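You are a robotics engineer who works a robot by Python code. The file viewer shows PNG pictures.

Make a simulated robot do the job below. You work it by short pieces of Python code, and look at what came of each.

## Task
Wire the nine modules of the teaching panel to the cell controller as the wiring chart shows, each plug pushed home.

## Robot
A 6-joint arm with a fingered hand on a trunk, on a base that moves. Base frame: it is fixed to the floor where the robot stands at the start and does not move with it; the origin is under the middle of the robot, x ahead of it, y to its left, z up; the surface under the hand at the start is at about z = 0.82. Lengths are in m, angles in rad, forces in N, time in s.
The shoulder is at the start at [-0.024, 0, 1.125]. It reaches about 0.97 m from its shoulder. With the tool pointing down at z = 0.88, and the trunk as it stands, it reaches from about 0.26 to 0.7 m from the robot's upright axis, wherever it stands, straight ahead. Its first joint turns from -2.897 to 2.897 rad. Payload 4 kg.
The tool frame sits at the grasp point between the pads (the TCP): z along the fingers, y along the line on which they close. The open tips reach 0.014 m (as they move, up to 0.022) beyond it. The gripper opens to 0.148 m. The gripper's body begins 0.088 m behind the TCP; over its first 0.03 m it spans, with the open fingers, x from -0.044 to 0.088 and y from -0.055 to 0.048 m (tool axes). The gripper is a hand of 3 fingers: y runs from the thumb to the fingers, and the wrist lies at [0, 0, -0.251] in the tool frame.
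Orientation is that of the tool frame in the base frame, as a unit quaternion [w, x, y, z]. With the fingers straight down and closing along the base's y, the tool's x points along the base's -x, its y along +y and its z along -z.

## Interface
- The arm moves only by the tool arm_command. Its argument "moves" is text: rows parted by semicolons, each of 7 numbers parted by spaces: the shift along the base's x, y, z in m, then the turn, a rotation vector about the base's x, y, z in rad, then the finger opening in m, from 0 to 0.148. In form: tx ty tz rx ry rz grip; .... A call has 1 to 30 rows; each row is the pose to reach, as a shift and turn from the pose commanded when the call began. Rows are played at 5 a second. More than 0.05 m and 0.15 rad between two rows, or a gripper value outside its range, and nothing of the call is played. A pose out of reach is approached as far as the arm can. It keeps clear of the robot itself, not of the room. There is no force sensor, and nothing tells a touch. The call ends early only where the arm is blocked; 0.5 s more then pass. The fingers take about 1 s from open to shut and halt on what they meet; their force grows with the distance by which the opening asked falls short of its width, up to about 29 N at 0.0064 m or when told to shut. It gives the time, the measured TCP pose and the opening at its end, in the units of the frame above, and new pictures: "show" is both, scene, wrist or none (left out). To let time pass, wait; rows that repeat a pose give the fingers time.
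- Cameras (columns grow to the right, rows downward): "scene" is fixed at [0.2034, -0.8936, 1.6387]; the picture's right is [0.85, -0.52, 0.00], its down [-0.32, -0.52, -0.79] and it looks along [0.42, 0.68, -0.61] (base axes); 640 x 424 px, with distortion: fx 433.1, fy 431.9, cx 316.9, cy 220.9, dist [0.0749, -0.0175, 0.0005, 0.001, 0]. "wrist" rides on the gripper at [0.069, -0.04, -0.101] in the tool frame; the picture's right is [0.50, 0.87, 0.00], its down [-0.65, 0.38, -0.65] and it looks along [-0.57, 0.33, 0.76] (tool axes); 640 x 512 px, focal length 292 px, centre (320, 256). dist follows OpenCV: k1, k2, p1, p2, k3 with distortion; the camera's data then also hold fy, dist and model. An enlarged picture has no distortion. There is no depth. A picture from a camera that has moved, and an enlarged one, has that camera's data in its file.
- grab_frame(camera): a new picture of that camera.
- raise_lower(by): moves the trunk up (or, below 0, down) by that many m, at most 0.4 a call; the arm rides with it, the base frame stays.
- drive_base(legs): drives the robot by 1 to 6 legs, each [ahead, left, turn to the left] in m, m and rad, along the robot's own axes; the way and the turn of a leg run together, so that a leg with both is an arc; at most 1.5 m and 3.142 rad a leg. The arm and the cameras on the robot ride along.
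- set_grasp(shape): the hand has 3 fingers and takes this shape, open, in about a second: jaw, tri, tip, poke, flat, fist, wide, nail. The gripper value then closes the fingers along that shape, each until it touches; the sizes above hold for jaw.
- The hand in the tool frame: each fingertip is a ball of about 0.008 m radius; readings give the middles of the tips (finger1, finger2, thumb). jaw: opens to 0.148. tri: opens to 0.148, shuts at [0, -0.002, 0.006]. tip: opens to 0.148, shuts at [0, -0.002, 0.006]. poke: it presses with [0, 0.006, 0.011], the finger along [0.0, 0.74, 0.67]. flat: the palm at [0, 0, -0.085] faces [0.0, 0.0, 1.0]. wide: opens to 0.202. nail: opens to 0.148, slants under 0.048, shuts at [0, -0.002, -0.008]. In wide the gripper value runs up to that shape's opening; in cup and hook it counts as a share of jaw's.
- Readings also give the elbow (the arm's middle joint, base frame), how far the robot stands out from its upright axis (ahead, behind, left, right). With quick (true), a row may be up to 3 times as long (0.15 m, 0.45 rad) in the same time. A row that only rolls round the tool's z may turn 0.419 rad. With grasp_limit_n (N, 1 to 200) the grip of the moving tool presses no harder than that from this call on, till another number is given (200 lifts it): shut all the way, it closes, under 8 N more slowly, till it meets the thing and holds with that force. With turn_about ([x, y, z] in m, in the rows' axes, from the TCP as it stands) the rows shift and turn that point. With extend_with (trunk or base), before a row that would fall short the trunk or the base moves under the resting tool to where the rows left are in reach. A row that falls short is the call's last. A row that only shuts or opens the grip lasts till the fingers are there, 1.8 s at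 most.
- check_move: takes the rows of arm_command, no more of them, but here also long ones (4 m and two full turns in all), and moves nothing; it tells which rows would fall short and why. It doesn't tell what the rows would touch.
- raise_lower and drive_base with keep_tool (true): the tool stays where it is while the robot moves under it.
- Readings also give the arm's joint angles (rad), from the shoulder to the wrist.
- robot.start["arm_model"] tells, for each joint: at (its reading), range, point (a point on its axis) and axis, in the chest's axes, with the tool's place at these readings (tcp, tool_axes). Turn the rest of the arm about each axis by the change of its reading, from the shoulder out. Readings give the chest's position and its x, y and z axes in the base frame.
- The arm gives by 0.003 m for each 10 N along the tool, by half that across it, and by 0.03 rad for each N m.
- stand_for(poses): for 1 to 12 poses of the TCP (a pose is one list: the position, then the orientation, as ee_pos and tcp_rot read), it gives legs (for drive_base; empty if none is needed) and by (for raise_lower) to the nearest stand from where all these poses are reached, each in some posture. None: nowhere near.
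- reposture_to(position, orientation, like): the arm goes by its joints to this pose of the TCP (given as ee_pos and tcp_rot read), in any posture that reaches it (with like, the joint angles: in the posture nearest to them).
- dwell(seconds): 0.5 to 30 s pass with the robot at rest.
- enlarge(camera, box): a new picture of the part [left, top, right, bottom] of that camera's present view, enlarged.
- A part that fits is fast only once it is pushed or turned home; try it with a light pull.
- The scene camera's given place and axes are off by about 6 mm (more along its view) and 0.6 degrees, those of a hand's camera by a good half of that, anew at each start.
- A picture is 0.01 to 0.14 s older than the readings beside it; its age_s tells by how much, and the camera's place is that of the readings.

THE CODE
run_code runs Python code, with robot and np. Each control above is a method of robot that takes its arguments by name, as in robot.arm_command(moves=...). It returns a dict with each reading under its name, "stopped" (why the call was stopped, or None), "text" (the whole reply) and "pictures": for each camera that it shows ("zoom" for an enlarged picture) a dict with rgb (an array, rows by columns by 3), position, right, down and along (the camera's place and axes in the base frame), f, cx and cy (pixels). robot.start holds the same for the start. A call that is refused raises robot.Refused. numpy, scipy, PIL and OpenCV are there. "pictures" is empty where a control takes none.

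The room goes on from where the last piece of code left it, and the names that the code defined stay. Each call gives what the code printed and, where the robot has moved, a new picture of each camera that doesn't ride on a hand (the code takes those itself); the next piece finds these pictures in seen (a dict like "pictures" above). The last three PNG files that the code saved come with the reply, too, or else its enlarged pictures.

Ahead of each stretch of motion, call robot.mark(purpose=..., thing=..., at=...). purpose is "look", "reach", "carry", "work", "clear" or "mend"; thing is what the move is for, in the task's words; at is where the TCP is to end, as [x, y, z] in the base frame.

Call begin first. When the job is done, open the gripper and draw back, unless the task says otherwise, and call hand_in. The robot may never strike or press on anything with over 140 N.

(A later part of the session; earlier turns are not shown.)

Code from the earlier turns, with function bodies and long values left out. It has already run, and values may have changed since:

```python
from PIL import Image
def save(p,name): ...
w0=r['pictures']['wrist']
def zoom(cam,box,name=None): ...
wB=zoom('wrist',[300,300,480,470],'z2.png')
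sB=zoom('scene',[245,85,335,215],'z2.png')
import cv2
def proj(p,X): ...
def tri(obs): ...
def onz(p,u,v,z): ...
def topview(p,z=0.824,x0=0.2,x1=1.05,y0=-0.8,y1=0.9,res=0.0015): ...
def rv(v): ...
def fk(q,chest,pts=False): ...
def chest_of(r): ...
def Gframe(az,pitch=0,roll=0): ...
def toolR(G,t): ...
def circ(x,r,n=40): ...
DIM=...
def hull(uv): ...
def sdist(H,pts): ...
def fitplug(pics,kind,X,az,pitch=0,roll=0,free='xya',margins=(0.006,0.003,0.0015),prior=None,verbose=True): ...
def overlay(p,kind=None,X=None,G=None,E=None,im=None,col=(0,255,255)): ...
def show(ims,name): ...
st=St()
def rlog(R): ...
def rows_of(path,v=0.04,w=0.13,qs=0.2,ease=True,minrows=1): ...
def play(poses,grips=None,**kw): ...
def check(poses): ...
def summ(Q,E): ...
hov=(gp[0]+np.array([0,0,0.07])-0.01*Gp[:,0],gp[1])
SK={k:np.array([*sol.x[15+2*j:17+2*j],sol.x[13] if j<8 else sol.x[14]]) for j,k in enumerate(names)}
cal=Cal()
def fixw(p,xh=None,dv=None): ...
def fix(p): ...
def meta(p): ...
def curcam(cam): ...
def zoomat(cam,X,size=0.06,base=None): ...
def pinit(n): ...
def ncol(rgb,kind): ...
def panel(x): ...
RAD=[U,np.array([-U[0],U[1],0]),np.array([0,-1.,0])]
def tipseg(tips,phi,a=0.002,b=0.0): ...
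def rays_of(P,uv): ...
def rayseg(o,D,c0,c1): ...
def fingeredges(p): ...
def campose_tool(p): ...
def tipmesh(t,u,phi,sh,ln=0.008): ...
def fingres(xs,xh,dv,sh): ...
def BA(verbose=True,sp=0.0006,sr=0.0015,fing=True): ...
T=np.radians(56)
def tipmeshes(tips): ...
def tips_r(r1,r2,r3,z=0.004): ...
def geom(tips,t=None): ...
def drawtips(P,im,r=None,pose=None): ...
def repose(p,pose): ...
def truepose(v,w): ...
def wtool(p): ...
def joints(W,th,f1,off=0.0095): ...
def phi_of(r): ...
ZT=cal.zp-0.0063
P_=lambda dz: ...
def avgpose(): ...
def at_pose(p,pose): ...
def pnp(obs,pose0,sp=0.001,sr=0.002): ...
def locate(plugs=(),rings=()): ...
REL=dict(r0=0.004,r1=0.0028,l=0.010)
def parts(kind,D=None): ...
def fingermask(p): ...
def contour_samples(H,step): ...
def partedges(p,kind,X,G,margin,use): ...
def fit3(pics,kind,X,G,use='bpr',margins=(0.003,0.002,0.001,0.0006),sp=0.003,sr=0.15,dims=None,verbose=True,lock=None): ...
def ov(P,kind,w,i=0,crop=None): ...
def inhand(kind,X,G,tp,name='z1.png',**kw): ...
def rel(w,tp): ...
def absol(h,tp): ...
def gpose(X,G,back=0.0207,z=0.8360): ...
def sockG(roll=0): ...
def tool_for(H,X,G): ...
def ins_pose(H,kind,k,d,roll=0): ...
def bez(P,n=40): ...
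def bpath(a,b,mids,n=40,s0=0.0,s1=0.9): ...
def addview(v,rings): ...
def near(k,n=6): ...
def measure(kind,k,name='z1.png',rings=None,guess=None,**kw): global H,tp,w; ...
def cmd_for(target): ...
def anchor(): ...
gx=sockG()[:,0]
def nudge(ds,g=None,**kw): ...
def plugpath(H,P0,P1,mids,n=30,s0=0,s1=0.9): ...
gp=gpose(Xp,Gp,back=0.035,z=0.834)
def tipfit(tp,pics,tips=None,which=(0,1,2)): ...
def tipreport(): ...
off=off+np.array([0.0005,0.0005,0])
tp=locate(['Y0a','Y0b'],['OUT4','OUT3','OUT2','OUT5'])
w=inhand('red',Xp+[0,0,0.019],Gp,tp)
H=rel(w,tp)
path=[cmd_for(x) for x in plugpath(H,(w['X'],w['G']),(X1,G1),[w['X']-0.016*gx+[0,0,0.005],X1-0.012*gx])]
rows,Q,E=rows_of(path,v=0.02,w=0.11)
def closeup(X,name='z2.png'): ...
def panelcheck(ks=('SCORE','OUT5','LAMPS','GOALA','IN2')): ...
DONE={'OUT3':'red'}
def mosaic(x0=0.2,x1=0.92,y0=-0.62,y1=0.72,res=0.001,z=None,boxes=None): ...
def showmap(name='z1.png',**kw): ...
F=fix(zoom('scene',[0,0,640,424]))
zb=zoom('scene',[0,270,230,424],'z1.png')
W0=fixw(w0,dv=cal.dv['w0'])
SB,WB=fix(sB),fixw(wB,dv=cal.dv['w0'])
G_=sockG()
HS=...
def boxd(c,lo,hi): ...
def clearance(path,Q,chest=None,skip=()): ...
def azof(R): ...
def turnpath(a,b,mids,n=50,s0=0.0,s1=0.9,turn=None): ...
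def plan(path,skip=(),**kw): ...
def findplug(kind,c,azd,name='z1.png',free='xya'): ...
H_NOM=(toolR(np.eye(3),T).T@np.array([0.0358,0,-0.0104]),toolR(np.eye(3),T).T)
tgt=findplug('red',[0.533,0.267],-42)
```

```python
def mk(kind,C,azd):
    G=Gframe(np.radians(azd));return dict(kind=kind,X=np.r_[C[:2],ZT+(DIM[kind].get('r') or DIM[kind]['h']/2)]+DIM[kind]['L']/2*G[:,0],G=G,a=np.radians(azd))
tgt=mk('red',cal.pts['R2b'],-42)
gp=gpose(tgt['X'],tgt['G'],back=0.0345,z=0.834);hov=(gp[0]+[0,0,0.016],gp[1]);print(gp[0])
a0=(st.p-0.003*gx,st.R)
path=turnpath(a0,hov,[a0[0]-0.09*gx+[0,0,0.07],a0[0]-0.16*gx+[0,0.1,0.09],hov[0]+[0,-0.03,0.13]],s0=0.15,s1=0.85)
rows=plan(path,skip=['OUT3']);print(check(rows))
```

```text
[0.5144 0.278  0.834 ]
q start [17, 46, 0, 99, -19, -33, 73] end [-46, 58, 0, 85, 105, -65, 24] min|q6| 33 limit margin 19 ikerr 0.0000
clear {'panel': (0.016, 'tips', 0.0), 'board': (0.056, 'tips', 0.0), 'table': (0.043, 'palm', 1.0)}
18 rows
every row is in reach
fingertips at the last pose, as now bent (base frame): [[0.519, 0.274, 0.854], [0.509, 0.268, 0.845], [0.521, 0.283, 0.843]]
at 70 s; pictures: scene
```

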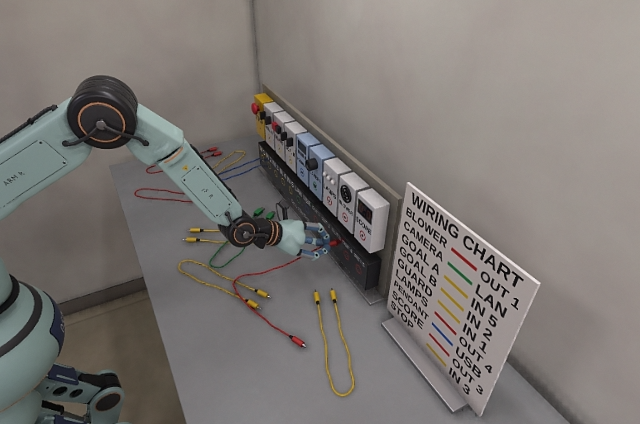

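```python
def leave(rows,what,at,pull=0.003,gopen=0.016,thing=None):
    a0=(st.p-pull*sockG()[:,0],st.R)
    robot.mark(purpose='work',thing=thing or 'plug just pushed home: light pull',at=[float(x) for x in a0[0]])
    play([a0]);robot.mark(purpose='reach',thing=what,at=[float(x) for x in at])
    return play([a0]+rows,[gopen]*(len(rows)+1))
def seat(k,kind=None,name=None):
    kind=kind or DONE[k];G=sockG();P=fix(zoomat('scene',SK[k]-0.015*G[:,0]));X=SK[k]+0.0005*G[:,0]
    w_=fit3([P],kind,X,G,use='br',margins=(0.004,0.002,0.001),lock=[1,2,3,4,5],verbose=False)
    gap=-(w_['X']-SK[k])@G[:,0]*1000;print(k,'front gap mm %.2f'%gap,[len(e) for e in w_['E'][0]]);im=ov(P,kind,w_,0,80)
    if name: show([im],name)
    return im
def athover(name='z1.png',scene=True):
    global tp,w,off,gp
    kind=tgt['kind'];pose=avgpose();X,G=tgt['X'],tgt['G'];az=np.arctan2(G[1,0],G[0,0])
    p=zoomat('wrist',X-0.016*G[:,0],0.075);P=at_pose(p,pose)
    ww=fitplug([P],kind,X,az,margins=(0.008,0.004,0.002),verbose=False);ww=fit3([P],kind,ww['X'],ww['G'],use='br',margins=(0.0015,0.001,0.0006),lock=[2,3,4])
    Ps=fix(zoomat('scene',X));ref=X;ws=None
    if scene:
        try:
            ws=fit3([Ps],kind,ww['X'],ww['G'],use='br',margins=(0.003,0.0015,0.001),lock=[2,3,4])
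            if len(ws['E'][0][0])>35 and np.linalg.norm(ws['X']-ww['X'])<0.004: ref=ws['X']
        except Exception as e_: print('scene fit failed',e_)
    if np.linalg.norm(ref-ww['X'])<0.004:
        C=ref-0.014*ww['G'][:,0];tp=pnp([(p,C,proj(P,ww['X']-0.014*ww['G'][:,0]),0.0005)],pose,sp=0.0009,sr=0.001)
    else: tp=pose
    P=at_pose(p,tp);w=fit3([P],kind,ww['X']+(tp[0]-pose[0])*[1,1,0],ww['G'],use='br',margins=(0.002,0.001,0.0006),lock=[2,3,4])
    off=st.p-tp[0];print('true-cmd',np.round(-off*1000,1));off[2]=0
    show([ov(P,kind,w,0),ov(Ps,kind,ws or dict(X=w['X'],G=w['G'],E=[[]]),0,110)],name)
    print('tips rel plug mm',[np.round(w['G'].T@(tp[0]+tp[1]@np.array(t_)-w['X'])*1000,1).tolist() for t_ in st.r['fingertips']])
r=leave(rows,'second red lead, first plug',gp[0],thing='red plug in OUT 3: light pull')
seat('OUT3',name='z2.png');athover()
```

```text
t 70.4 stopped: None pos [ 0.6842 -0.1752  0.9065] err mm [ 0.5 -0.1 -0.4] deg [-0.01 -0.2  -0.23] gap 0.0081 q [17, 45, 0, 99, -19, -33, 72]
t 75.0 stopped: None pos [0.5144 0.2781 0.8496] err mm [ 0.   0.1 -0.4] deg [-0.26  0.14  0.01] gap 0.0166 q [-46, 58, 0, 85, 105, -65, 24]
OUT3 front gap mm -0.11 [96, 0, 22]
red front [0.5384 0.2534 0.8273] az -42.4 pitch -0.0 roll -0.0 res 0.02 [[114, 0, 19]] sd mm [0.12 0.07 0.01] deg [0.  0.  0.2] {}
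red front [0.5403 0.2537 0.8273] az -42.3 pitch -0.0 roll -0.0 res 0.04 [[80, 0, 1]] sd mm [0.13 0.14 0.01] deg [0.  0.  0.5] {}
red front [0.5399 0.2537 0.8273] az -42.4 pitch -0.0 roll -0.0 res 0.03 [[114, 0, 19]] sd mm [0.12 0.07 0.01] deg [0.  0.  0.2] {}
true-cmd [1.  0.1 0.3]
tips rel plug mm [[-21.5, 2.4, 33.2], [-33.5, -11.9, 13.8], [-34.2, 15.7, 13.2]]
at 75 s; pictures: scene, z2.png, z1.png
```

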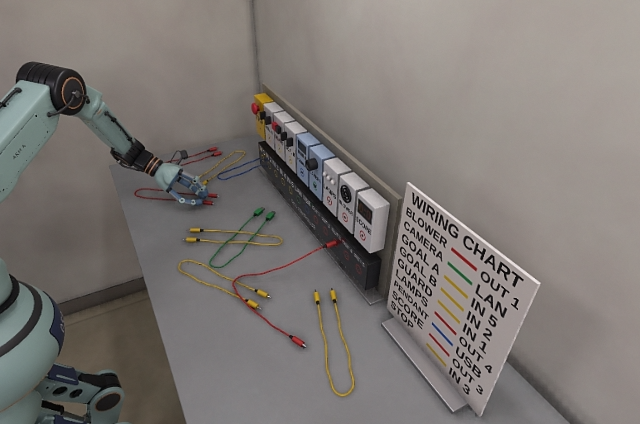

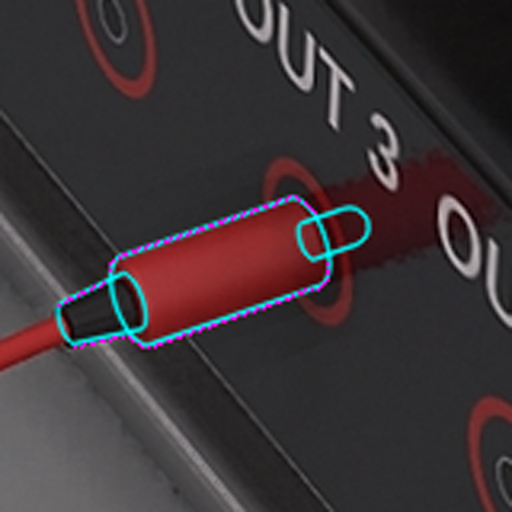

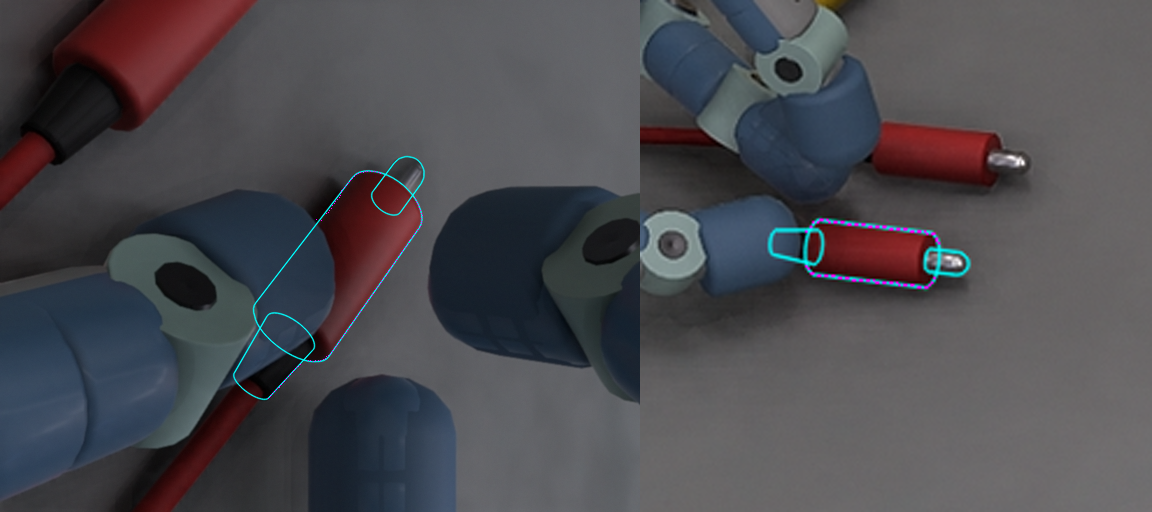

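```python
def pick(back=0.0345,g=0.0065,z=0.834,lift=0.024,limit=5,gpre=None,t=None):
    global gp,tp,w,H
    kind=tgt['kind'];X,G=w['X'].copy(),Gframe(w['a']);gp=gpose(X,G,back=back,z=z)
    if t: gp=(gp[0],toolR(G,t))
    gpre=gpre or st.g
    zs=[0.009,0.0035,0.001,0,0,0,0.003,0.012,lift];gs=[gpre,gpre,(gpre+g)/2,g]+[g]*5
    r=play([P_(z_) for z_ in zs],gs,grasp_limit_n=limit);print(r['fingertips'])
    tp=avgpose();Xh=X+[0,0,lift-0.003]+0.001*G[:,0]
    p=zoomat('wrist',Xh-0.012*G[:,0],0.065);Pw=at_pose(p,tp);Ps=fix(zoomat('scene',Xh))
    w=fit3([Pw,Ps],kind,Xh,G,use='br',sp=0.002,sr=0.05);show([ov(Pw,kind,w,0),ov(Ps,kind,w,1,80)],'z1.png');H=rel(w,tp);anchor()
    print('tips rel plug mm',[np.round(w['G'].T@(tp[0]+tp[1]@np.array(t_)-w['X'])*1000,1).tolist() for t_ in st.r['fingertips']])
def carrypath(k,mids,d=0.006,Hh=None,turn=None,s0=0.05,s1=0.85,roll=0,lead=0.06):
    e_=ins_pose(Hh or H_NOM,tgt['kind'],k,d,roll)
    return turnpath((st.p,st.R),e_,[st.p+[0,0,0.05]]+[np.array(m) for m in mids]+[e_[0]-lead*sockG()[:,0]+[0,0,0.01]],s0=s0,s1=s1,turn=turn,n=60)
pick()
path=carrypath('OUT4',[[0.50,0.05,0.96],[0.52,-0.24,0.96]]);rows=plan(path,v=0.035);print(check(rows))
```

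```text
t 77.3 stopped: None pos [0.5124 0.2777 0.8582] err mm [-1.   0.9  0.2] deg [-0.04 -0.02 -0.07] gap 0.0081 q [-46, 57, 0, 85, 105, -66, 23]
[[0.0066, 0.0048, 0.0038], [-0.0098, 0.0061, 0.0055], [-0.0002, -0.0097, 0.0051]]
red front [0.5361 0.2526 0.8478] az -45.5 pitch -2.5 roll -0.1 res 0.06 [[59, 0, 14], [49, 0, 0]] sd mm [0.14 0.1  0.13] deg [0.  0.6 0.4] {}
tips rel plug mm [[-27.1, -0.5, 14.2], [-32.2, -10.1, 1.8], [-33.3, 8.3, 2.3]]
q start [-46, 57, 0, 85, 105, -66, 23] end [24, 46, 0, 96, -38, -30, 86] min|q6| 30 limit margin 15 ikerr 0.0000
clear {'panel': (0.028, 'tips', 1.0), 'plugs': (0.027, 'knuckle', 1.0), 'table': (0.051, 'palm', 0.0)}
19 rows
every row is in reach
fingertips at the last pose, as now bent (base frame): [[0.676, -0.233, 0.91], [0.669, -0.242, 0.899], [0.67, -0.223, 0.899]]
at 77 s; pictures: scene, z1.png
```

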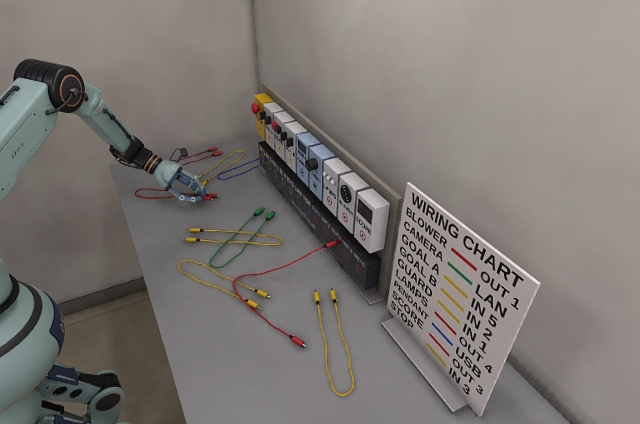

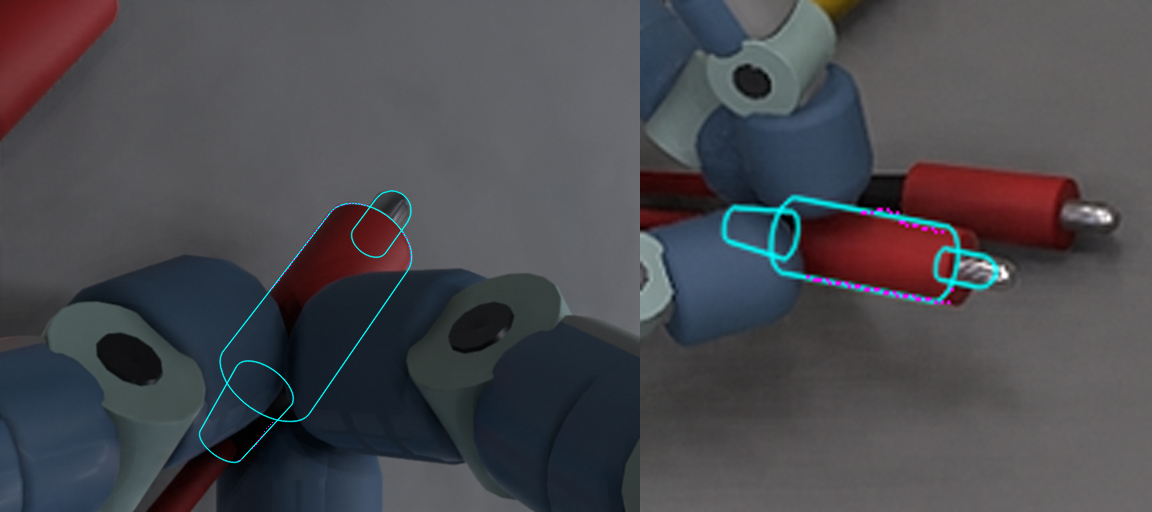

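```python
def arrive(rows,k,what,**kw):
    global H
    robot.mark(purpose='carry',thing=what,at=[float(x) for x in rows[-1][0]])
    r=play(rows);print(r['fingertips']);H=H_NOM
    e=measure(tgt['kind'],k,margins=(0.004,0.003,0.002,0.001,0.0006),**kw);anchor();return e
e=arrive(rows,'OUT4','second red lead, first plug to OUT 4')
```

```text
t 81.5 stopped: None pos [ 0.6674 -0.2336  0.9058] err mm [-0.9 -1.6 -0.3] deg [-0.17  0.12 -0.2 ] gap 0.0065 q [24, 46, 0, 96, -38, -29, 86]
[[0.0098, 0.0054, 0.0061], [-0.0102, 0.0064, 0.0063], [-0.0005, -0.0115, 0.0067]]
true [ 0.6673 -0.2336  0.9071] true-cmd mm [-0.99 -1.66  1.  ] [-0.21  0.18 -0.1 ] 3
red front [ 0.7007 -0.2422  0.9031] az 3.3 pitch 0.5 roll -0.2 res 0.16 [[1, 20, 0], [0, 10, 0]] sd mm [0.24 0.24 1.04] deg [0.  8.8 2.2] {}
tips rel plug mm [[-21.5, 9.1, 10.0], [-32.3, -0.4, -3.9], [-29.6, 19.8, -4.6]]
TIP rel socket mm [-8.79 -6.54  7.53] front gap 18.01 roll,pitch(down+),yaw [-0.2 -0.5  7.5]
at 81 s; pictures: scene, z1.png
```

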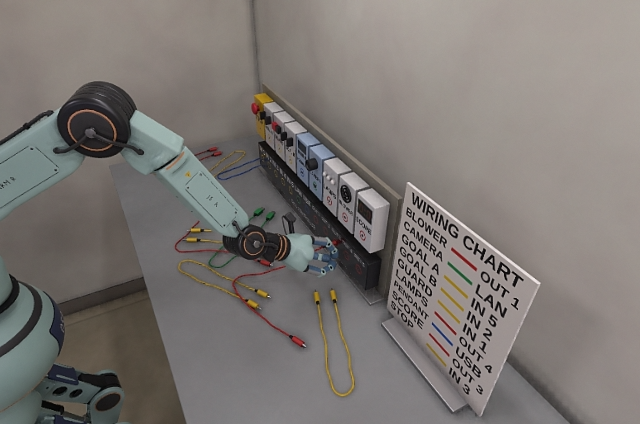

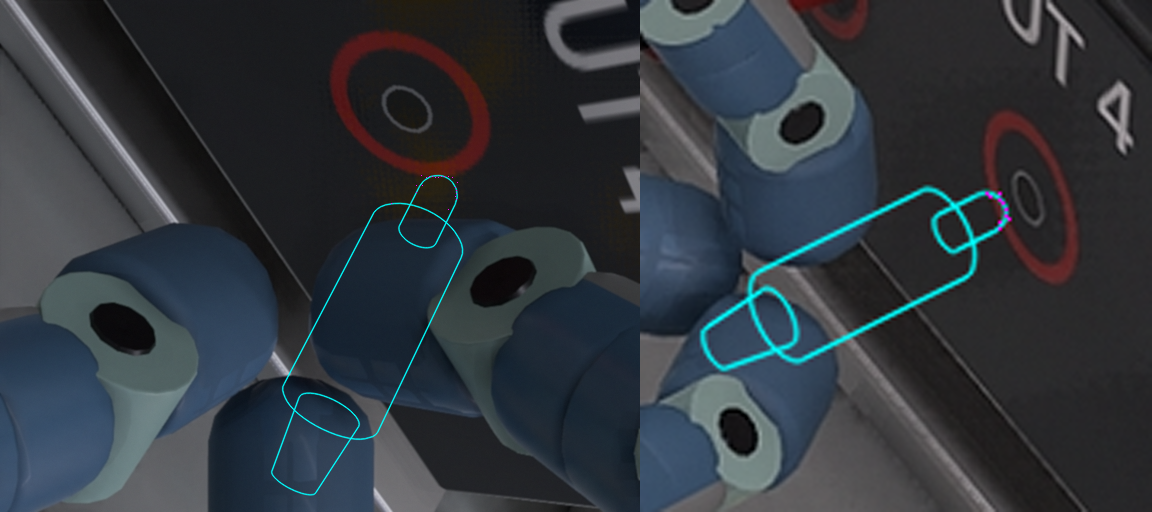

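```python
im,g=showmap();w5=curcam('wrist');save(w5,'z2.png');ps=zoom('scene',[160,200,320,320],'z3.png')
```

```text
at 81 s; pictures: z1.png, z2.png, z3.png
```

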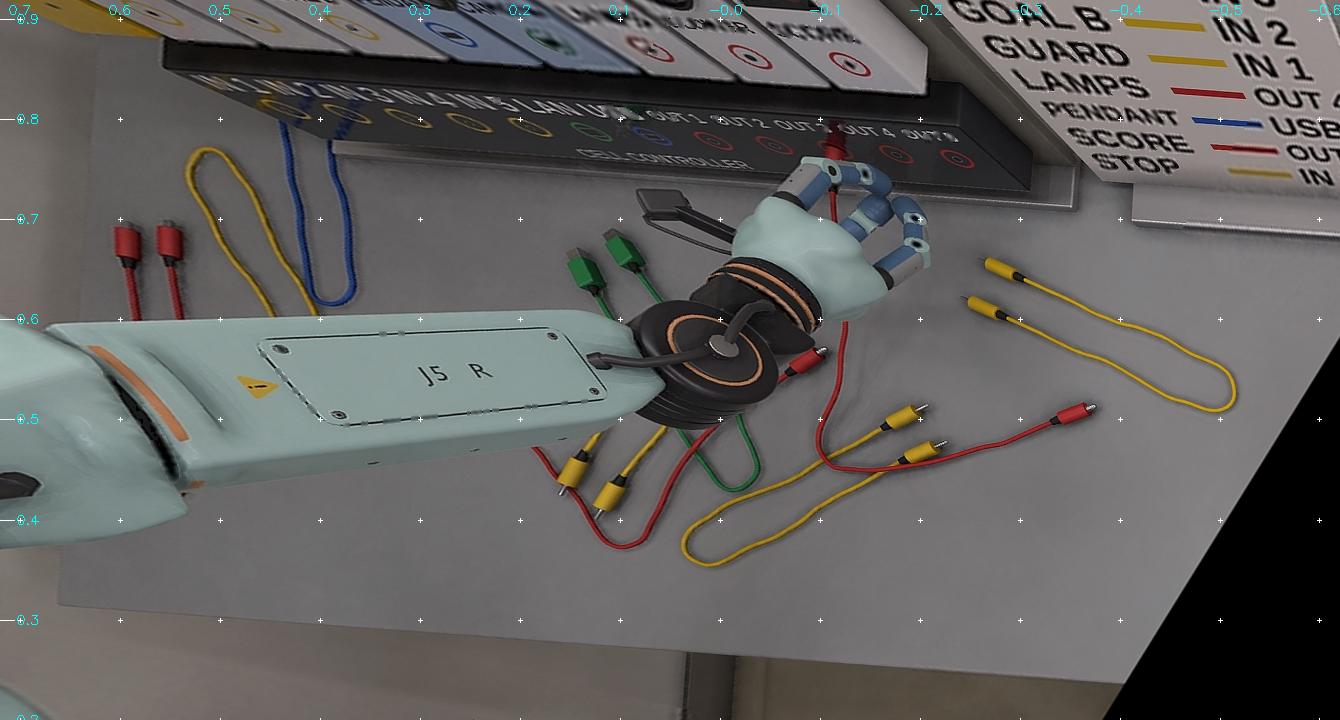

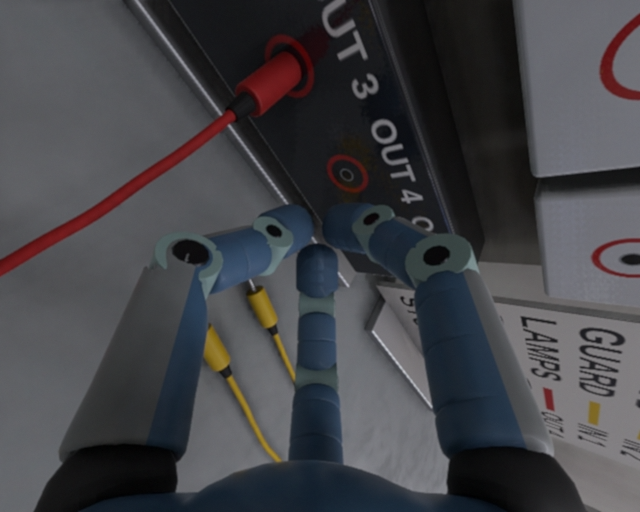

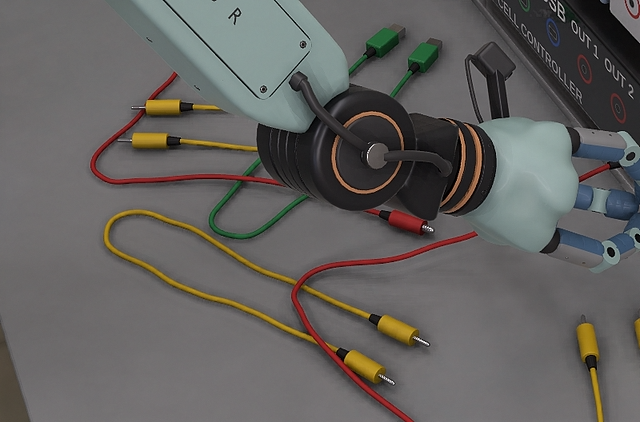

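```python
_parts3=parts
def parts(kind,D=None):
    D=D or DIM[kind];L=D['L']+D.get('rel',REL)['l'];return _parts3(kind,D)+(np.r_[circ(-L-0.0005,0.002),circ(-L-0.008,0.002)],)
def edgepts(p,kind,X,G,thr=None,margin=0.004,exfinger=True):
    body,pin,rel_,cab=parts(kind);H_=hull(proj(p,X+body@G.T));c=cv2.GaussianBlur(ncol(p['rgb'],kind),(0,0),0.7)
    m=np.zeros(c.shape,np.uint8);cv2.fillConvexPoly(m,H_.astype(np.int32),1)
    if m.sum()<10: return np.zeros((0,2))
    if thr is None: thr=max(8,0.5*np.percentile(c[m>0],80))
    c2=cv2.resize(c,None,fx=2,fy=2,interpolation=cv2.INTER_LINEAR)
    cs,_=cv2.findContours((c2>thr).astype(np.uint8),cv2.RETR_LIST,cv2.CHAIN_APPROX_NONE)
    if not cs: return np.zeros((0,2))
    pts=(np.concatenate([q[:,0] for q in cs])+0.5)/2;sc=p['f']/((X-p['position'])@p['along'])
    k=np.abs(sdist(H_,pts))<margin*sc;k&=(pts[:,0]>2)&(pts[:,1]>2)&(pts[:,0]<c.shape[1]-2)&(pts[:,1]<c.shape[0]-2)
    for part in (rel_,pin): k&=sdist(hull(proj(p,X+part@G.T)),pts)>0.0008*sc
    if exfinger:
        dt=cv2.distanceTransform(1-fingermask(p),cv2.DIST_L2,3);k&=dt[np.clip(pts[:,1].astype(int),0,c.shape[0]-1),np.clip(pts[:,0].astype(int),0,c.shape[1]-1)]>max(4,0.0007*sc)
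    pts=pts[k];return pts[::max(1,len(pts)//250)]
def partedges(p,kind,X,G,margin,use):
    if '_fm' not in p:
        p['_fm']=cv2.distanceTransform(1-fingermask(p),cv2.DIST_L2,3);a=np.asarray(p['rgb']).astype(np.float32)
        p['_L']=cv2.GaussianBlur(np.log(a.max(2)+20),(0,0),0.8)
    if '_c'+kind not in p: p['_c'+kind]=cv2.GaussianBlur(ncol(p['rgb'],kind),(0,0),0.8)
    sc=p['f']/((X-p['position'])@p['along']);Hs=[hull(proj(p,X+q@G.T)) for q in parts(kind)];out=[];h,w=p['_L'].shape
    for j,nm in enumerate('bprc'):
        if nm not in use: out.append(np.zeros((0,2)));continue
        m=max(2.0,(max(margin,0.0012) if j==3 else margin)*sc);ts=np.arange(-m-1.5,m+1.51,0.5)
        P,n=contour_samples(Hs[j],max(1.5,0.0004*sc)*(1.5 if j==3 else 1));k=np.ones(len(P),bool)
        for jj in range(3):
            if jj!=j: k&=sdist(Hs[jj],P)>max(1.5,0.0005*sc)
        if j>=2:
            ax=proj(p,X-G[:,0]*0.05)-proj(p,X);ax/=np.linalg.norm(ax);k&=np.abs(n@ax)<(0.5 if j==2 else 0.15)
        k&=(P[:,0]>m+3)&(P[:,0]<w-m-3)&(P[:,1]>m+3)&(P[:,1]<h-m-3);P,n=P[k],n[k]
        if not len(P): out.append(np.zeros((0,2)));continue
        S=(P[:,None]+ts[None,:,None]*n[:,None]-0.5).astype(np.float32)
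        pr=cv2.remap(p['_c'+kind] if j in(0,3) else p['_L'],S[...,0],S[...,1],cv2.INTER_LINEAR);g=pr[:,4:]-pr[:,:-4];tg=ts[2:-2]
        g=-g if j in(0,3) else (np.abs(g) if j==1 else g)
        i=(g*np.exp(-(tg/m)**2*0.5)).argmax(1);r_=np.arange(len(P));gm=g[r_,i];ok=(i>0)&(i<len(tg)-1);i=np.clip(i,1,len(tg)-2)
        den=g[r_,i-1]-2*g[r_,i]+g[r_,i+1];t=tg[i]+0.5*np.clip(0.5*(g[r_,i-1]-g[r_,i+1])/np.where(den<-1e-9,den,-1e9),-1,1)
        Q=P+t[:,None]*n;ok&=gm>(7,0.05,0.10,7)[j]
        if j==2: ok&=pr[r_,np.maximum(i-2,0)]<np.log(75)
        for dd in(0,3):
            q=Q+n*dd;ok&=p['_fm'][np.clip(q[:,1].astype(int),0,h-1),np.clip(q[:,0].astype(int),0,w-1)]>2.5
        out.append(Q[ok])
    return out
tgt=findplug('red',[0.558,-0.087],-58)
gp=gpose(tgt['X'],tgt['G'],back=0.0345,z=0.834);hov=(gp[0]+[0,0,0.016],gp[1]);print(gp[0])
path=turnpath((st.p,st.R),hov,[st.p-0.07*gx+[0,0,0.05],hov[0]+[0,-0.02,0.09]],s0=0.1,s1=0.85)
rows=plan(path);print(check(rows))
```

```text
red front [ 0.5673 -0.0989  0.8273] az -56.3 pitch 0.0 roll 0.0 res 0.07 [[93, 0, 20, 0]] sd mm [0.11 0.15 0.01] deg [0.  0.  0.3] {}
[ 0.5482 -0.0701  0.834 ]
q start [24, 46, 0, 96, -38, -29, 86] end [-12, 48, 0, 107, 81, -53, 39] min|q6| 29 limit margin 29 ikerr 0.0000
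clear {'panel': (0.028, 'tips', 0.0), 'plugs': (0.027, 'knuckle', 0.0), 'table': (0.043, 'palm', 1.0)}
14 rows
every row is in reach
fingertips at the last pose, as now bent (base frame): [[0.554, -0.08, 0.856], [0.541, -0.077, 0.842], [0.557, -0.067, 0.842]]
at 81 s; pictures: scene, z1.png
```

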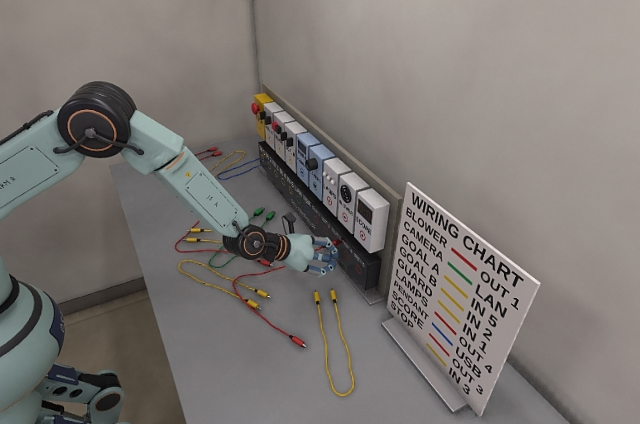

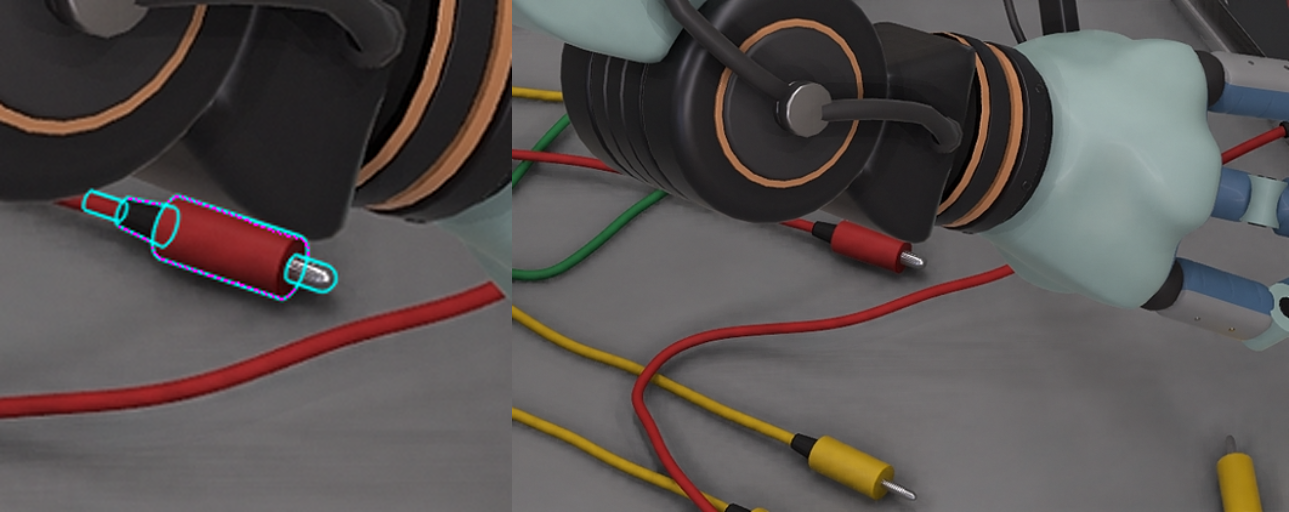

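```python
robot.mark(purpose='mend',thing='second red lead, first plug',at=[float(x) for x in gp[0]])
r=play(rows,[0.016]*len(rows));athover()
```

```text
t 84.8 stopped: None pos [ 0.5486 -0.0689  0.8498] err mm [ 0.4  1.2 -0.2] deg [-0.1   0.04 -0.06] gap 0.0154 q [-12, 48, 0, 107, 81, -53, 39]
red front [ 0.5666 -0.0979  0.8273] az -56.2 pitch -0.0 roll -0.0 res 0.03 [[114, 0, 19, 0]] sd mm [0.14 0.08 0.01] deg [0.  0.  0.2] {}
red front [ 0.5676 -0.0989  0.8273] az -56.1 pitch -0.0 roll -0.0 res 0.05 [[92, 0, 2, 0]] sd mm [0.12 0.1  0.01] deg [0.  0.  0.3] {}
red front [ 0.5674 -0.0987  0.8273] az -56.2 pitch -0.0 roll -0.0 res 0.03 [[114, 0, 19, 0]] sd mm [0.13 0.08 0.01] deg [0.  0.  0.2] {}
true-cmd [ 0.7 -0.2  0.4]
tips rel plug mm [[-19.4, 0.7, 33.1], [-33.2, -13.6, 13.2], [-32.9, 14.0, 12.9]]
at 85 s; pictures: scene, z1.png
```

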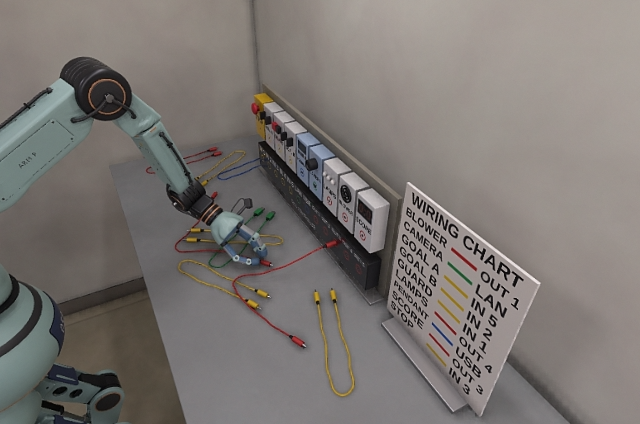

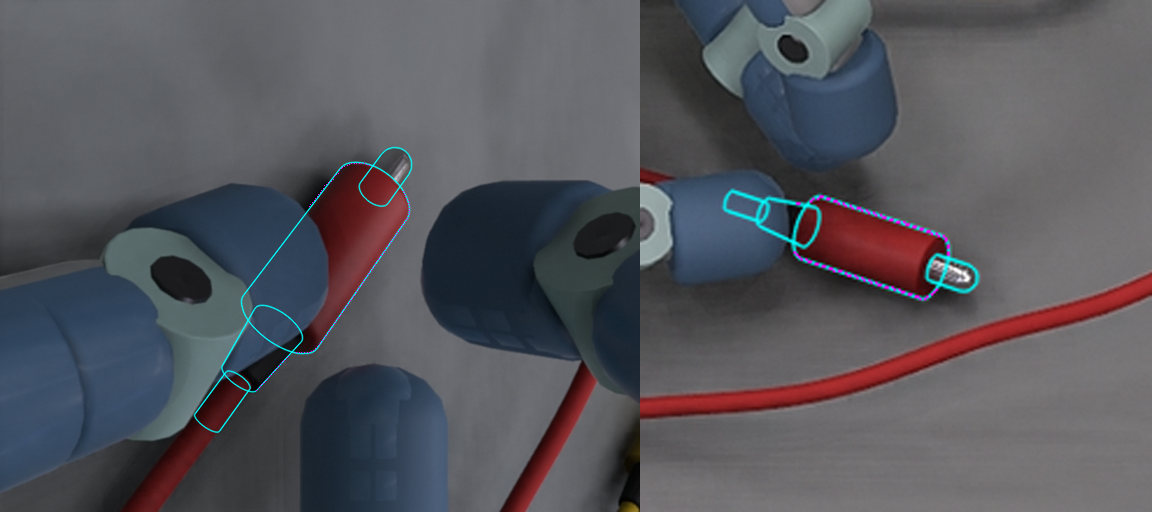

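```python
RT0=toolR(np.eye(3),T)
def hgrip(Hg=None,kind=None,name=None):
    kind=kind or tgt['kind'];Hg=Hg or H_NOM;p=zoom('wrist',[250,170,385,278]);P=wtool(p)
    w_=fit3([P],kind,Hg[0],Hg[1],use='brc',sp=0.002,sr=0.04,verbose=False)
    o=RT0@P['position'];a_=RT0@w_['X'];d_=RT0@w_['G'][:,0];n=np.cross(a_-o,d_);n/=np.linalg.norm(n)
    z_=lambda x,y:(n@o-n[0]*x-n[1]*y)/n[2]
    tips_=np.array(st.r['fingertips'])@RT0.T;m=(tips_[1]+tips_[2])/2
    print('axis z at pinch (lat 0) %.2f'%(z_(0.001,0)*1000),'at front %.2f'%(z_(0.036,0)*1000),'pair mid',np.round(m*1000,1),'h %.2f'%((m[2]-z_(m[0],m[1]))*1000),'top',np.round(tips_[0]*1000,1),[len(e) for e in w_['E'][0]])
    im=ov(P,kind,w_,0)
    if name: show([im],name)
    return im
X,G=w['X'].copy(),Gframe(w['a']);gp=gpose(X,G,back=0.0345,z=0.834)
r=play([P_(z_) for z_ in[0.009,0.0035,0.001,0,0,0]],[0.016,0.016,0.0115,0.007,0.007,0.007],grasp_limit_n=2.5);print(r['fingertips']);i1=hgrip()
robot.mark(purpose='carry',thing='second red lead, first plug to OUT 4',at=[float(x) for x in ins_pose(H_NOM,'red','OUT4',0.006)[0]])
r=play([P_(z_) for z_ in[0.003,0.012,0.024]]);print(r['fingertips']);i2=hgrip();show([i1,i2],'z1.png')
```

```text
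t 86.2 stopped: None pos [ 0.5477 -0.0698  0.836 ] err mm [0.2 0.1 2. ] deg [-0.09 -0.1  -0.24] gap 0.0102 q [-12, 50, 0, 107, 80, -53, 40]
[[0.0083, 0.0049, 0.0038], [-0.0102, 0.006, 0.0052], [-0.0003, -0.0098, 0.0048]]
axis z at pinch (lat 0) -7.62 at front -7.87 pair mid [ 1.1 -1.  -7.4] h 1.66 top [ 8.5 -0.1  5.9] [64, 0, 15, 9]
t 87.2 stopped: None pos [ 0.5476 -0.0708  0.8583] err mm [ 0.1 -0.9  0.3] deg [-0.07  0.07 -0.16] gap 0.0097 q [-12, 46, 0, 108, 81, -53, 38]
[[0.0083, 0.0049, 0.0038], [-0.0097, 0.0058, 0.0051], [0.0003, -0.0104, 0.0049]]
axis z at pinch (lat 0) -9.64 at front -10.20 pair mid [ 1.2 -0.4 -7.1] h 3.03 top [ 8.5 -0.1  5.9] [64, 0, 4, 15]
at 87 s; pictures: scene, z1.png
```

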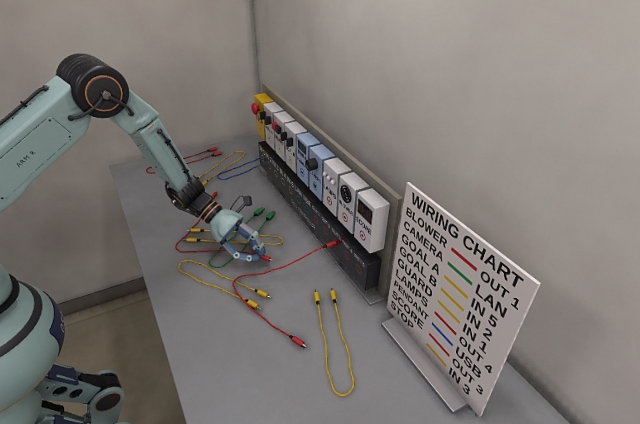

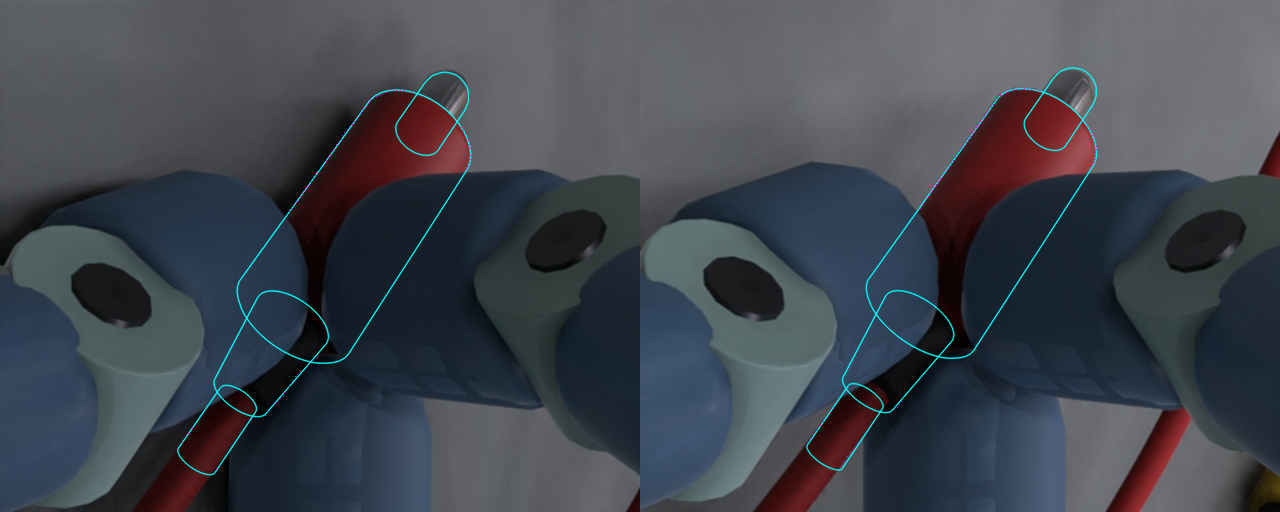

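```python
path=carrypath('OUT4',[[0.55,-0.17,0.95]],d=0.005);rows=plan(path,v=0.04,w=0.14)
e=arrive(rows,'OUT4','second red lead, first plug to OUT 4',use='bprc');hgrip(name='z2.png');
```

```text
q start [-12, 47, 0, 108, 81, -53, 38] end [24, 46, 0, 96, -38, -29, 86] min|q6| 29 limit margin 26 ikerr 0.0000
clear {'panel': (0.027, 'tips', 1.0), 'plugs': (0.026, 'knuckle', 1.0), 'table': (0.051, 'palm', 0.0)}
13 rows
t 90.4 stopped: None pos [ 0.6704 -0.2315  0.9063] err mm [1.1 0.5 0.2] deg [-0.01  0.24 -0.02] gap 0.0088 q [23, 46, 0, 96, -38, -29, 86]
[[0.0057, 0.0035, 0.0039], [-0.0105, 0.0049, 0.0057], [0.0003, -0.0104, 0.0049]]
true [ 0.6704 -0.2311  0.9073] true-cmd mm [1.1  0.95 1.25] [ 0.02  0.26 -0.04] 3
red front [ 0.7069 -0.2374  0.8975] az -10.0 pitch 3.8 roll 0.2 res 0.12 [[68, 25, 4, 9], [56, 24, 0, 3]] sd mm [0.13 0.07 0.1 ] deg [0.  0.3 0.2] {}
tips rel plug mm [[-29.1, 0.4, 15.1], [-34.9, -9.5, 3.4], [-36.4, 9.1, 5.3]]
TIP rel socket mm [-3.03 -3.51  2.48] front gap 12.26 roll,pitch(down+),yaw [-0.  -3.8 -5.8]
axis z at pinch (lat 0) -11.85 at front -3.82 pair mid [ 1.2 -0.2 -7.8] h 4.33 top [ 7.  -0.2  3.4] [67, 0, 8, 8]
at 90 s; pictures: scene, z1.png, z2.png
```

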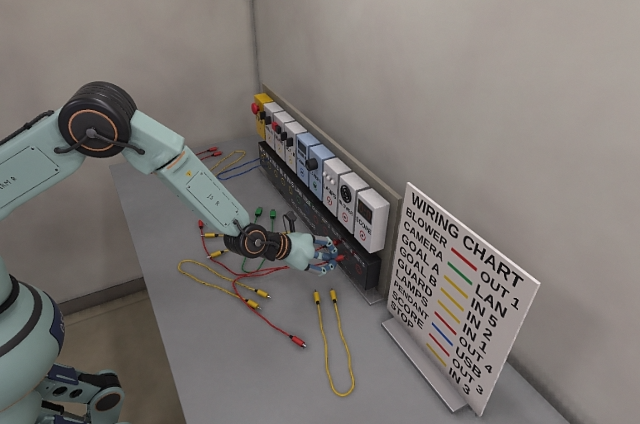

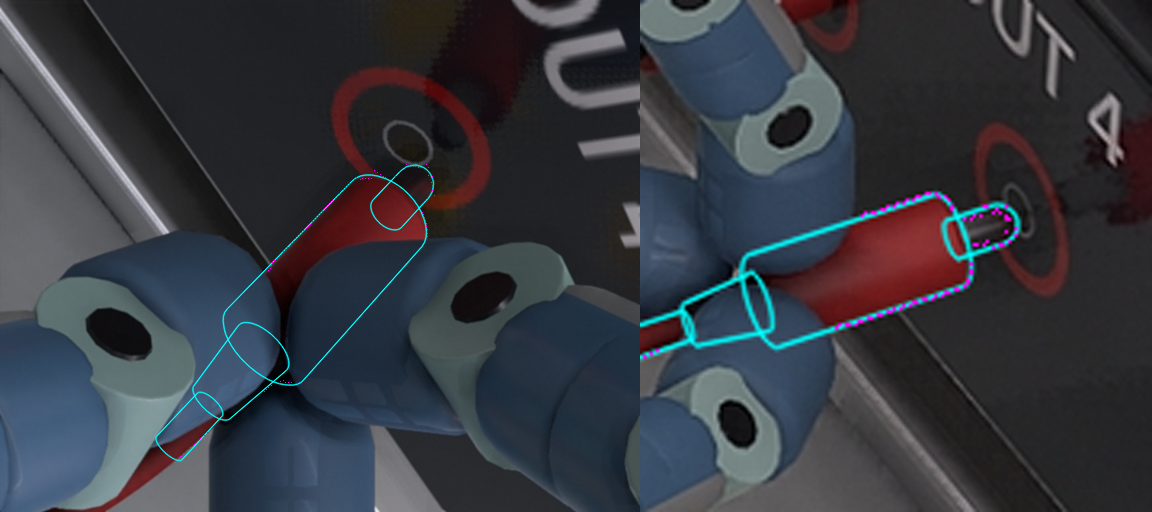

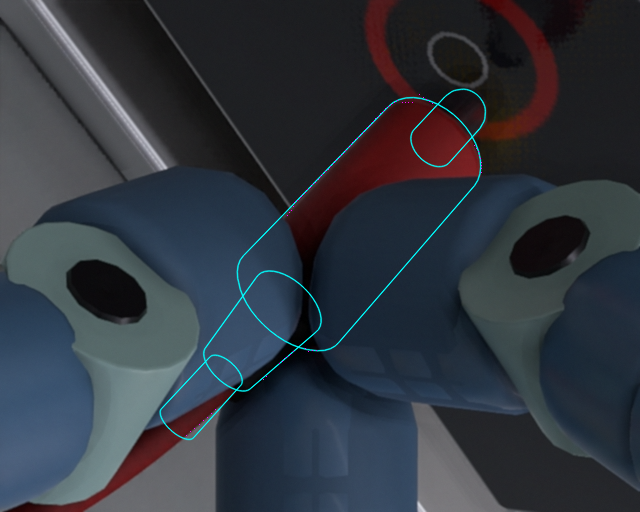

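```python
def tipstate(k):
    kind=tgt['kind'];G=sockG();tip=G.T@(w['X']+DIM[kind]['pl']*w['G'][:,0]-SK[k])*1000
    tail=G.T@(w['X']-(DIM[kind]['L']+0.004)*w['G'][:,0]-SK[k])*1000;return tip,tail
def push1(k,depth=11.0,over=0.15):
    tip,tail=tipstate(k);d=-tip[0];c=-tip[1:]*(1+over);s=-tail[1:]
    robot.mark(purpose='work',thing=WHAT+' into '+k,at=[float(x) for x in ins_pose(H,tgt['kind'],k,-DIM[tgt['kind']]['pl'])[0]])
    rows=[[max(0,d-2.0),c[0],c[1]],[d+0.5,c[0],c[1]],[d+4,(c[0]+s[0])/2,c[1]],[d+depth,s[0],(c[1]+s[1])/2]]
    r=nudge(rows,grasp_limit_n=5);print(r['fingertips']);measure(tgt['kind'],k,use='br',guess=(SK[k]-(DIM[tgt['kind']]['pl']-0.0045)*sockG()[:,0],sockG()),margins=(0.004,0.003,0.002,0.001,0.0006))
WHAT='second red lead, first plug'
push1('OUT4')
```

```text
t 91.7 stopped: None pos [ 0.68   -0.2311  0.9049] err mm [-3.3  2.6  0.1] deg [ 0.01  0.47 -0.17] gap 0.0089 q [23, 47, 0, 93, -40, -28, 88]
[[0.006, 0.0043, 0.0037], [-0.0106, 0.0041, 0.0052], [0.0003, -0.0104, 0.0049]]
true [ 0.6803 -0.2327  0.9045] true-cmd mm [-2.91  1.02 -0.26] [ 0.08  0.42 -0.09] 2
red front [ 0.7143 -0.2353  0.8948] az -4.8 pitch 5.2 roll 0.0 res 0.07 [[59, 0, 0, 0], [46, 0, 0, 0]] sd mm [0.13 0.13 0.19] deg [0.  1.2 0.7] {}
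tips rel plug mm [[-25.5, -0.9, 16.1], [-33.5, -9.1, 3.9], [-32.5, 8.9, 5.8]]
TIP rel socket mm [ 4.3   0.   -0.04] front gap 4.96 roll,pitch(down+),yaw [-0.  -5.2 -0.5]
at 92 s; pictures: scene, z1.png
```

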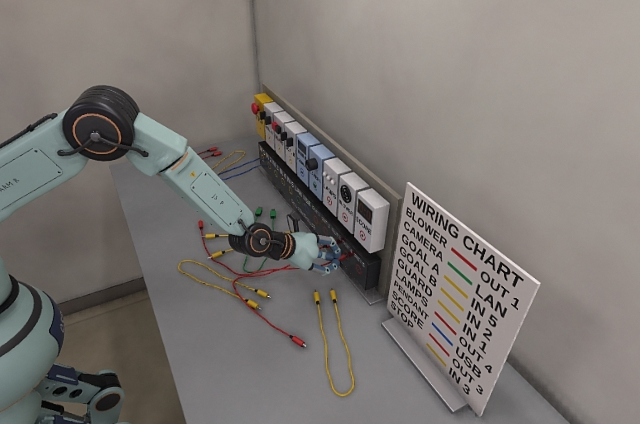

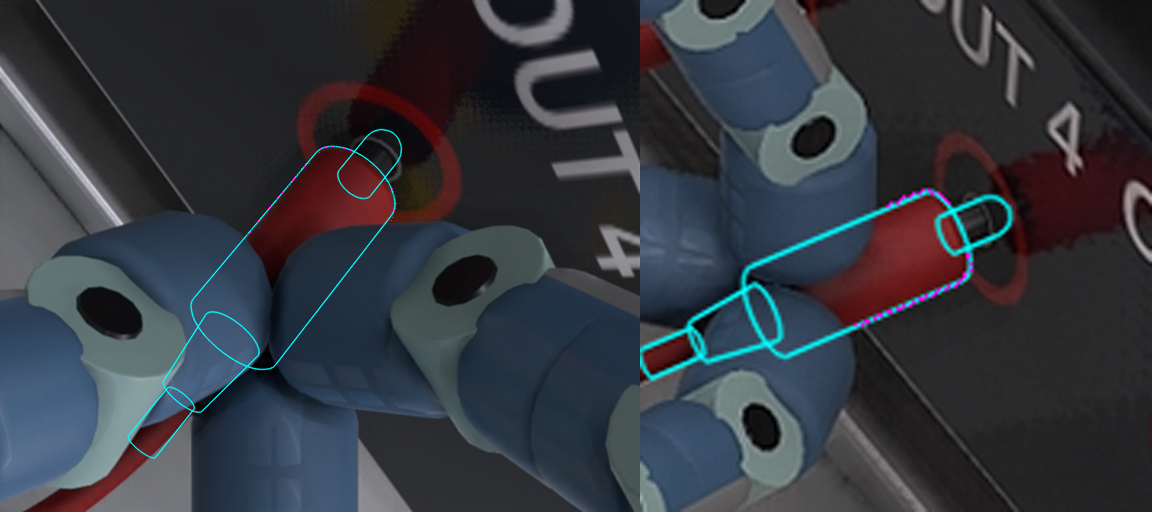

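```python
def push2(k,lag=7.0,extra=0.0):
    kind=tgt['kind'];tip,tail=tipstate(k);s=-tail[1:];rem=DIM[kind]['pl']*1000+0.6-tip[0];now=-(tp[0]-st.p)@sockG()[:,0]*1000+0.3
    tot=rem+max(0,lag-now)+0.6+extra;print('advance',round(tot,1),'tail',np.round(s,1))
    r=nudge([[tot*0.45,s[0]*0.6,s[1]*0.5],[tot*0.8,s[0],s[1]],[tot,s[0],s[1]]]);print(r['fingertips'])
    measure(kind,k,use='br',guess=(SK[k]+0.0003*sockG()[:,0],sockG()),margins=(0.003,0.002,0.001,0.0006));closeup(SK[k])
push2('OUT4')
```

```text
advance 9.9 tail [-0.4  3.8]
t 92.8 stopped: None pos [ 0.6879 -0.2332  0.9079] err mm [-5.2  1.6 -0.6] deg [ 0.11  0.49 -0.12] gap 0.0083 q [23, 47, 0, 92, -42, -26, 90]
[[0.0042, 0.0031, 0.0029], [-0.0101, 0.0051, 0.0049], [-0.0004, -0.0091, 0.0044]]
true [ 0.6866 -0.2336  0.9086] true-cmd mm [-6.51  1.21  0.09] [ 0.09  0.63 -0.07] 4
red front [ 0.7201 -0.2359  0.8958] az -3.6 pitch 0.8 roll -0.0 res 0.08 [[56, 0, 0, 0], [37, 0, 0, 0]] sd mm [0.18 0.15 0.2 ] deg [0.  1.2 0.9] {}
tips rel plug mm [[-28.0, -0.5, 15.8], [-33.1, -9.3, 5.4], [-32.5, 7.8, 6.8]]
TIP rel socket mm [10.09  0.06  0.24] front gap -0.79 roll,pitch(down+),yaw [-0.  -0.8  0.6]
at 93 s; pictures: scene, z1.png, z2.png
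```

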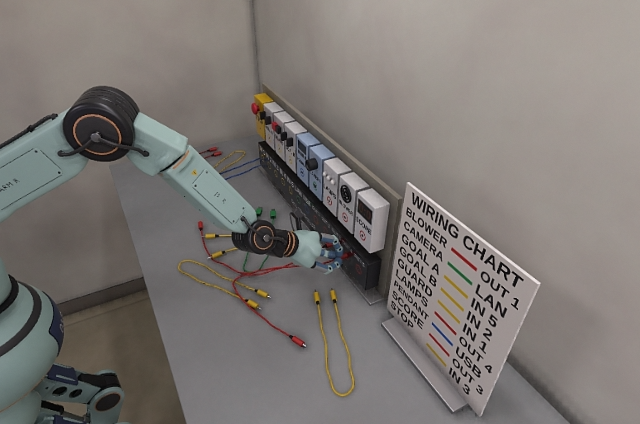

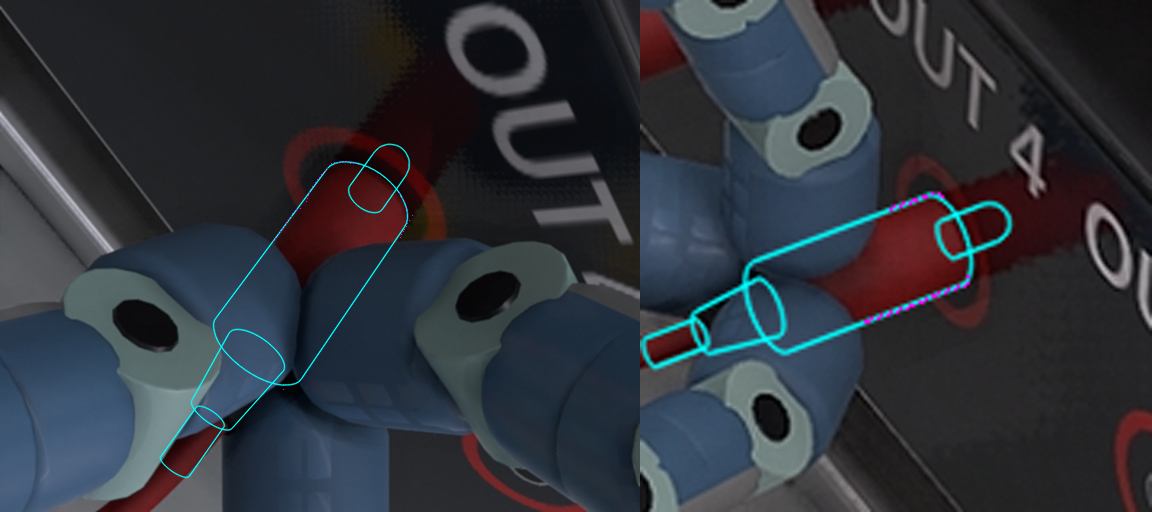

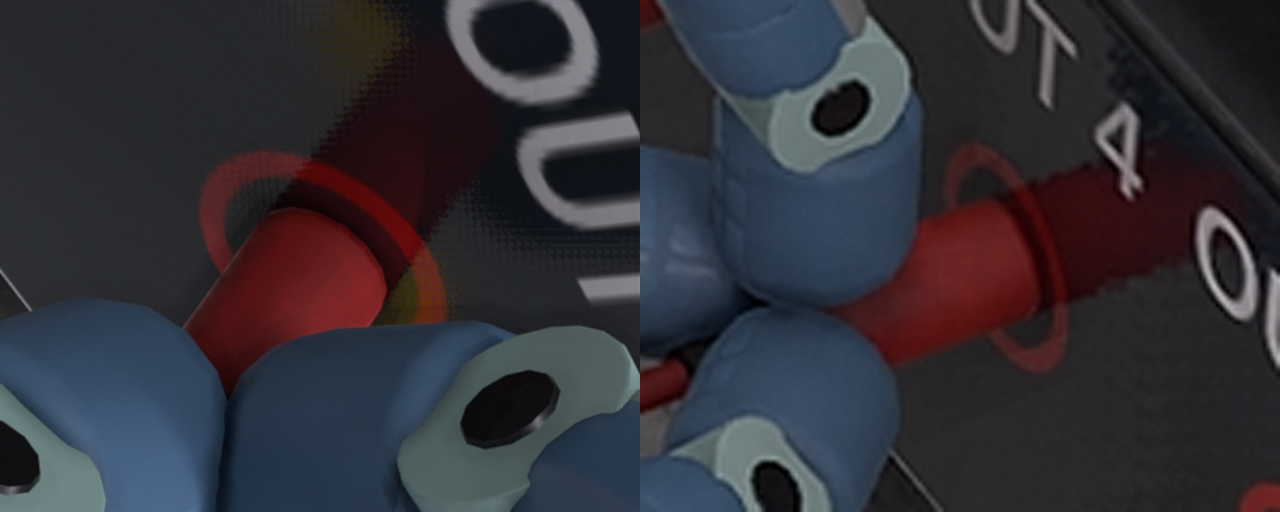

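```python
DONE['OUT4']='red';im,g=showmap();ps=zoom('scene',[170,195,300,300],'z2.png')
```

```text
at 93 s; pictures: z1.png, z2.png
```

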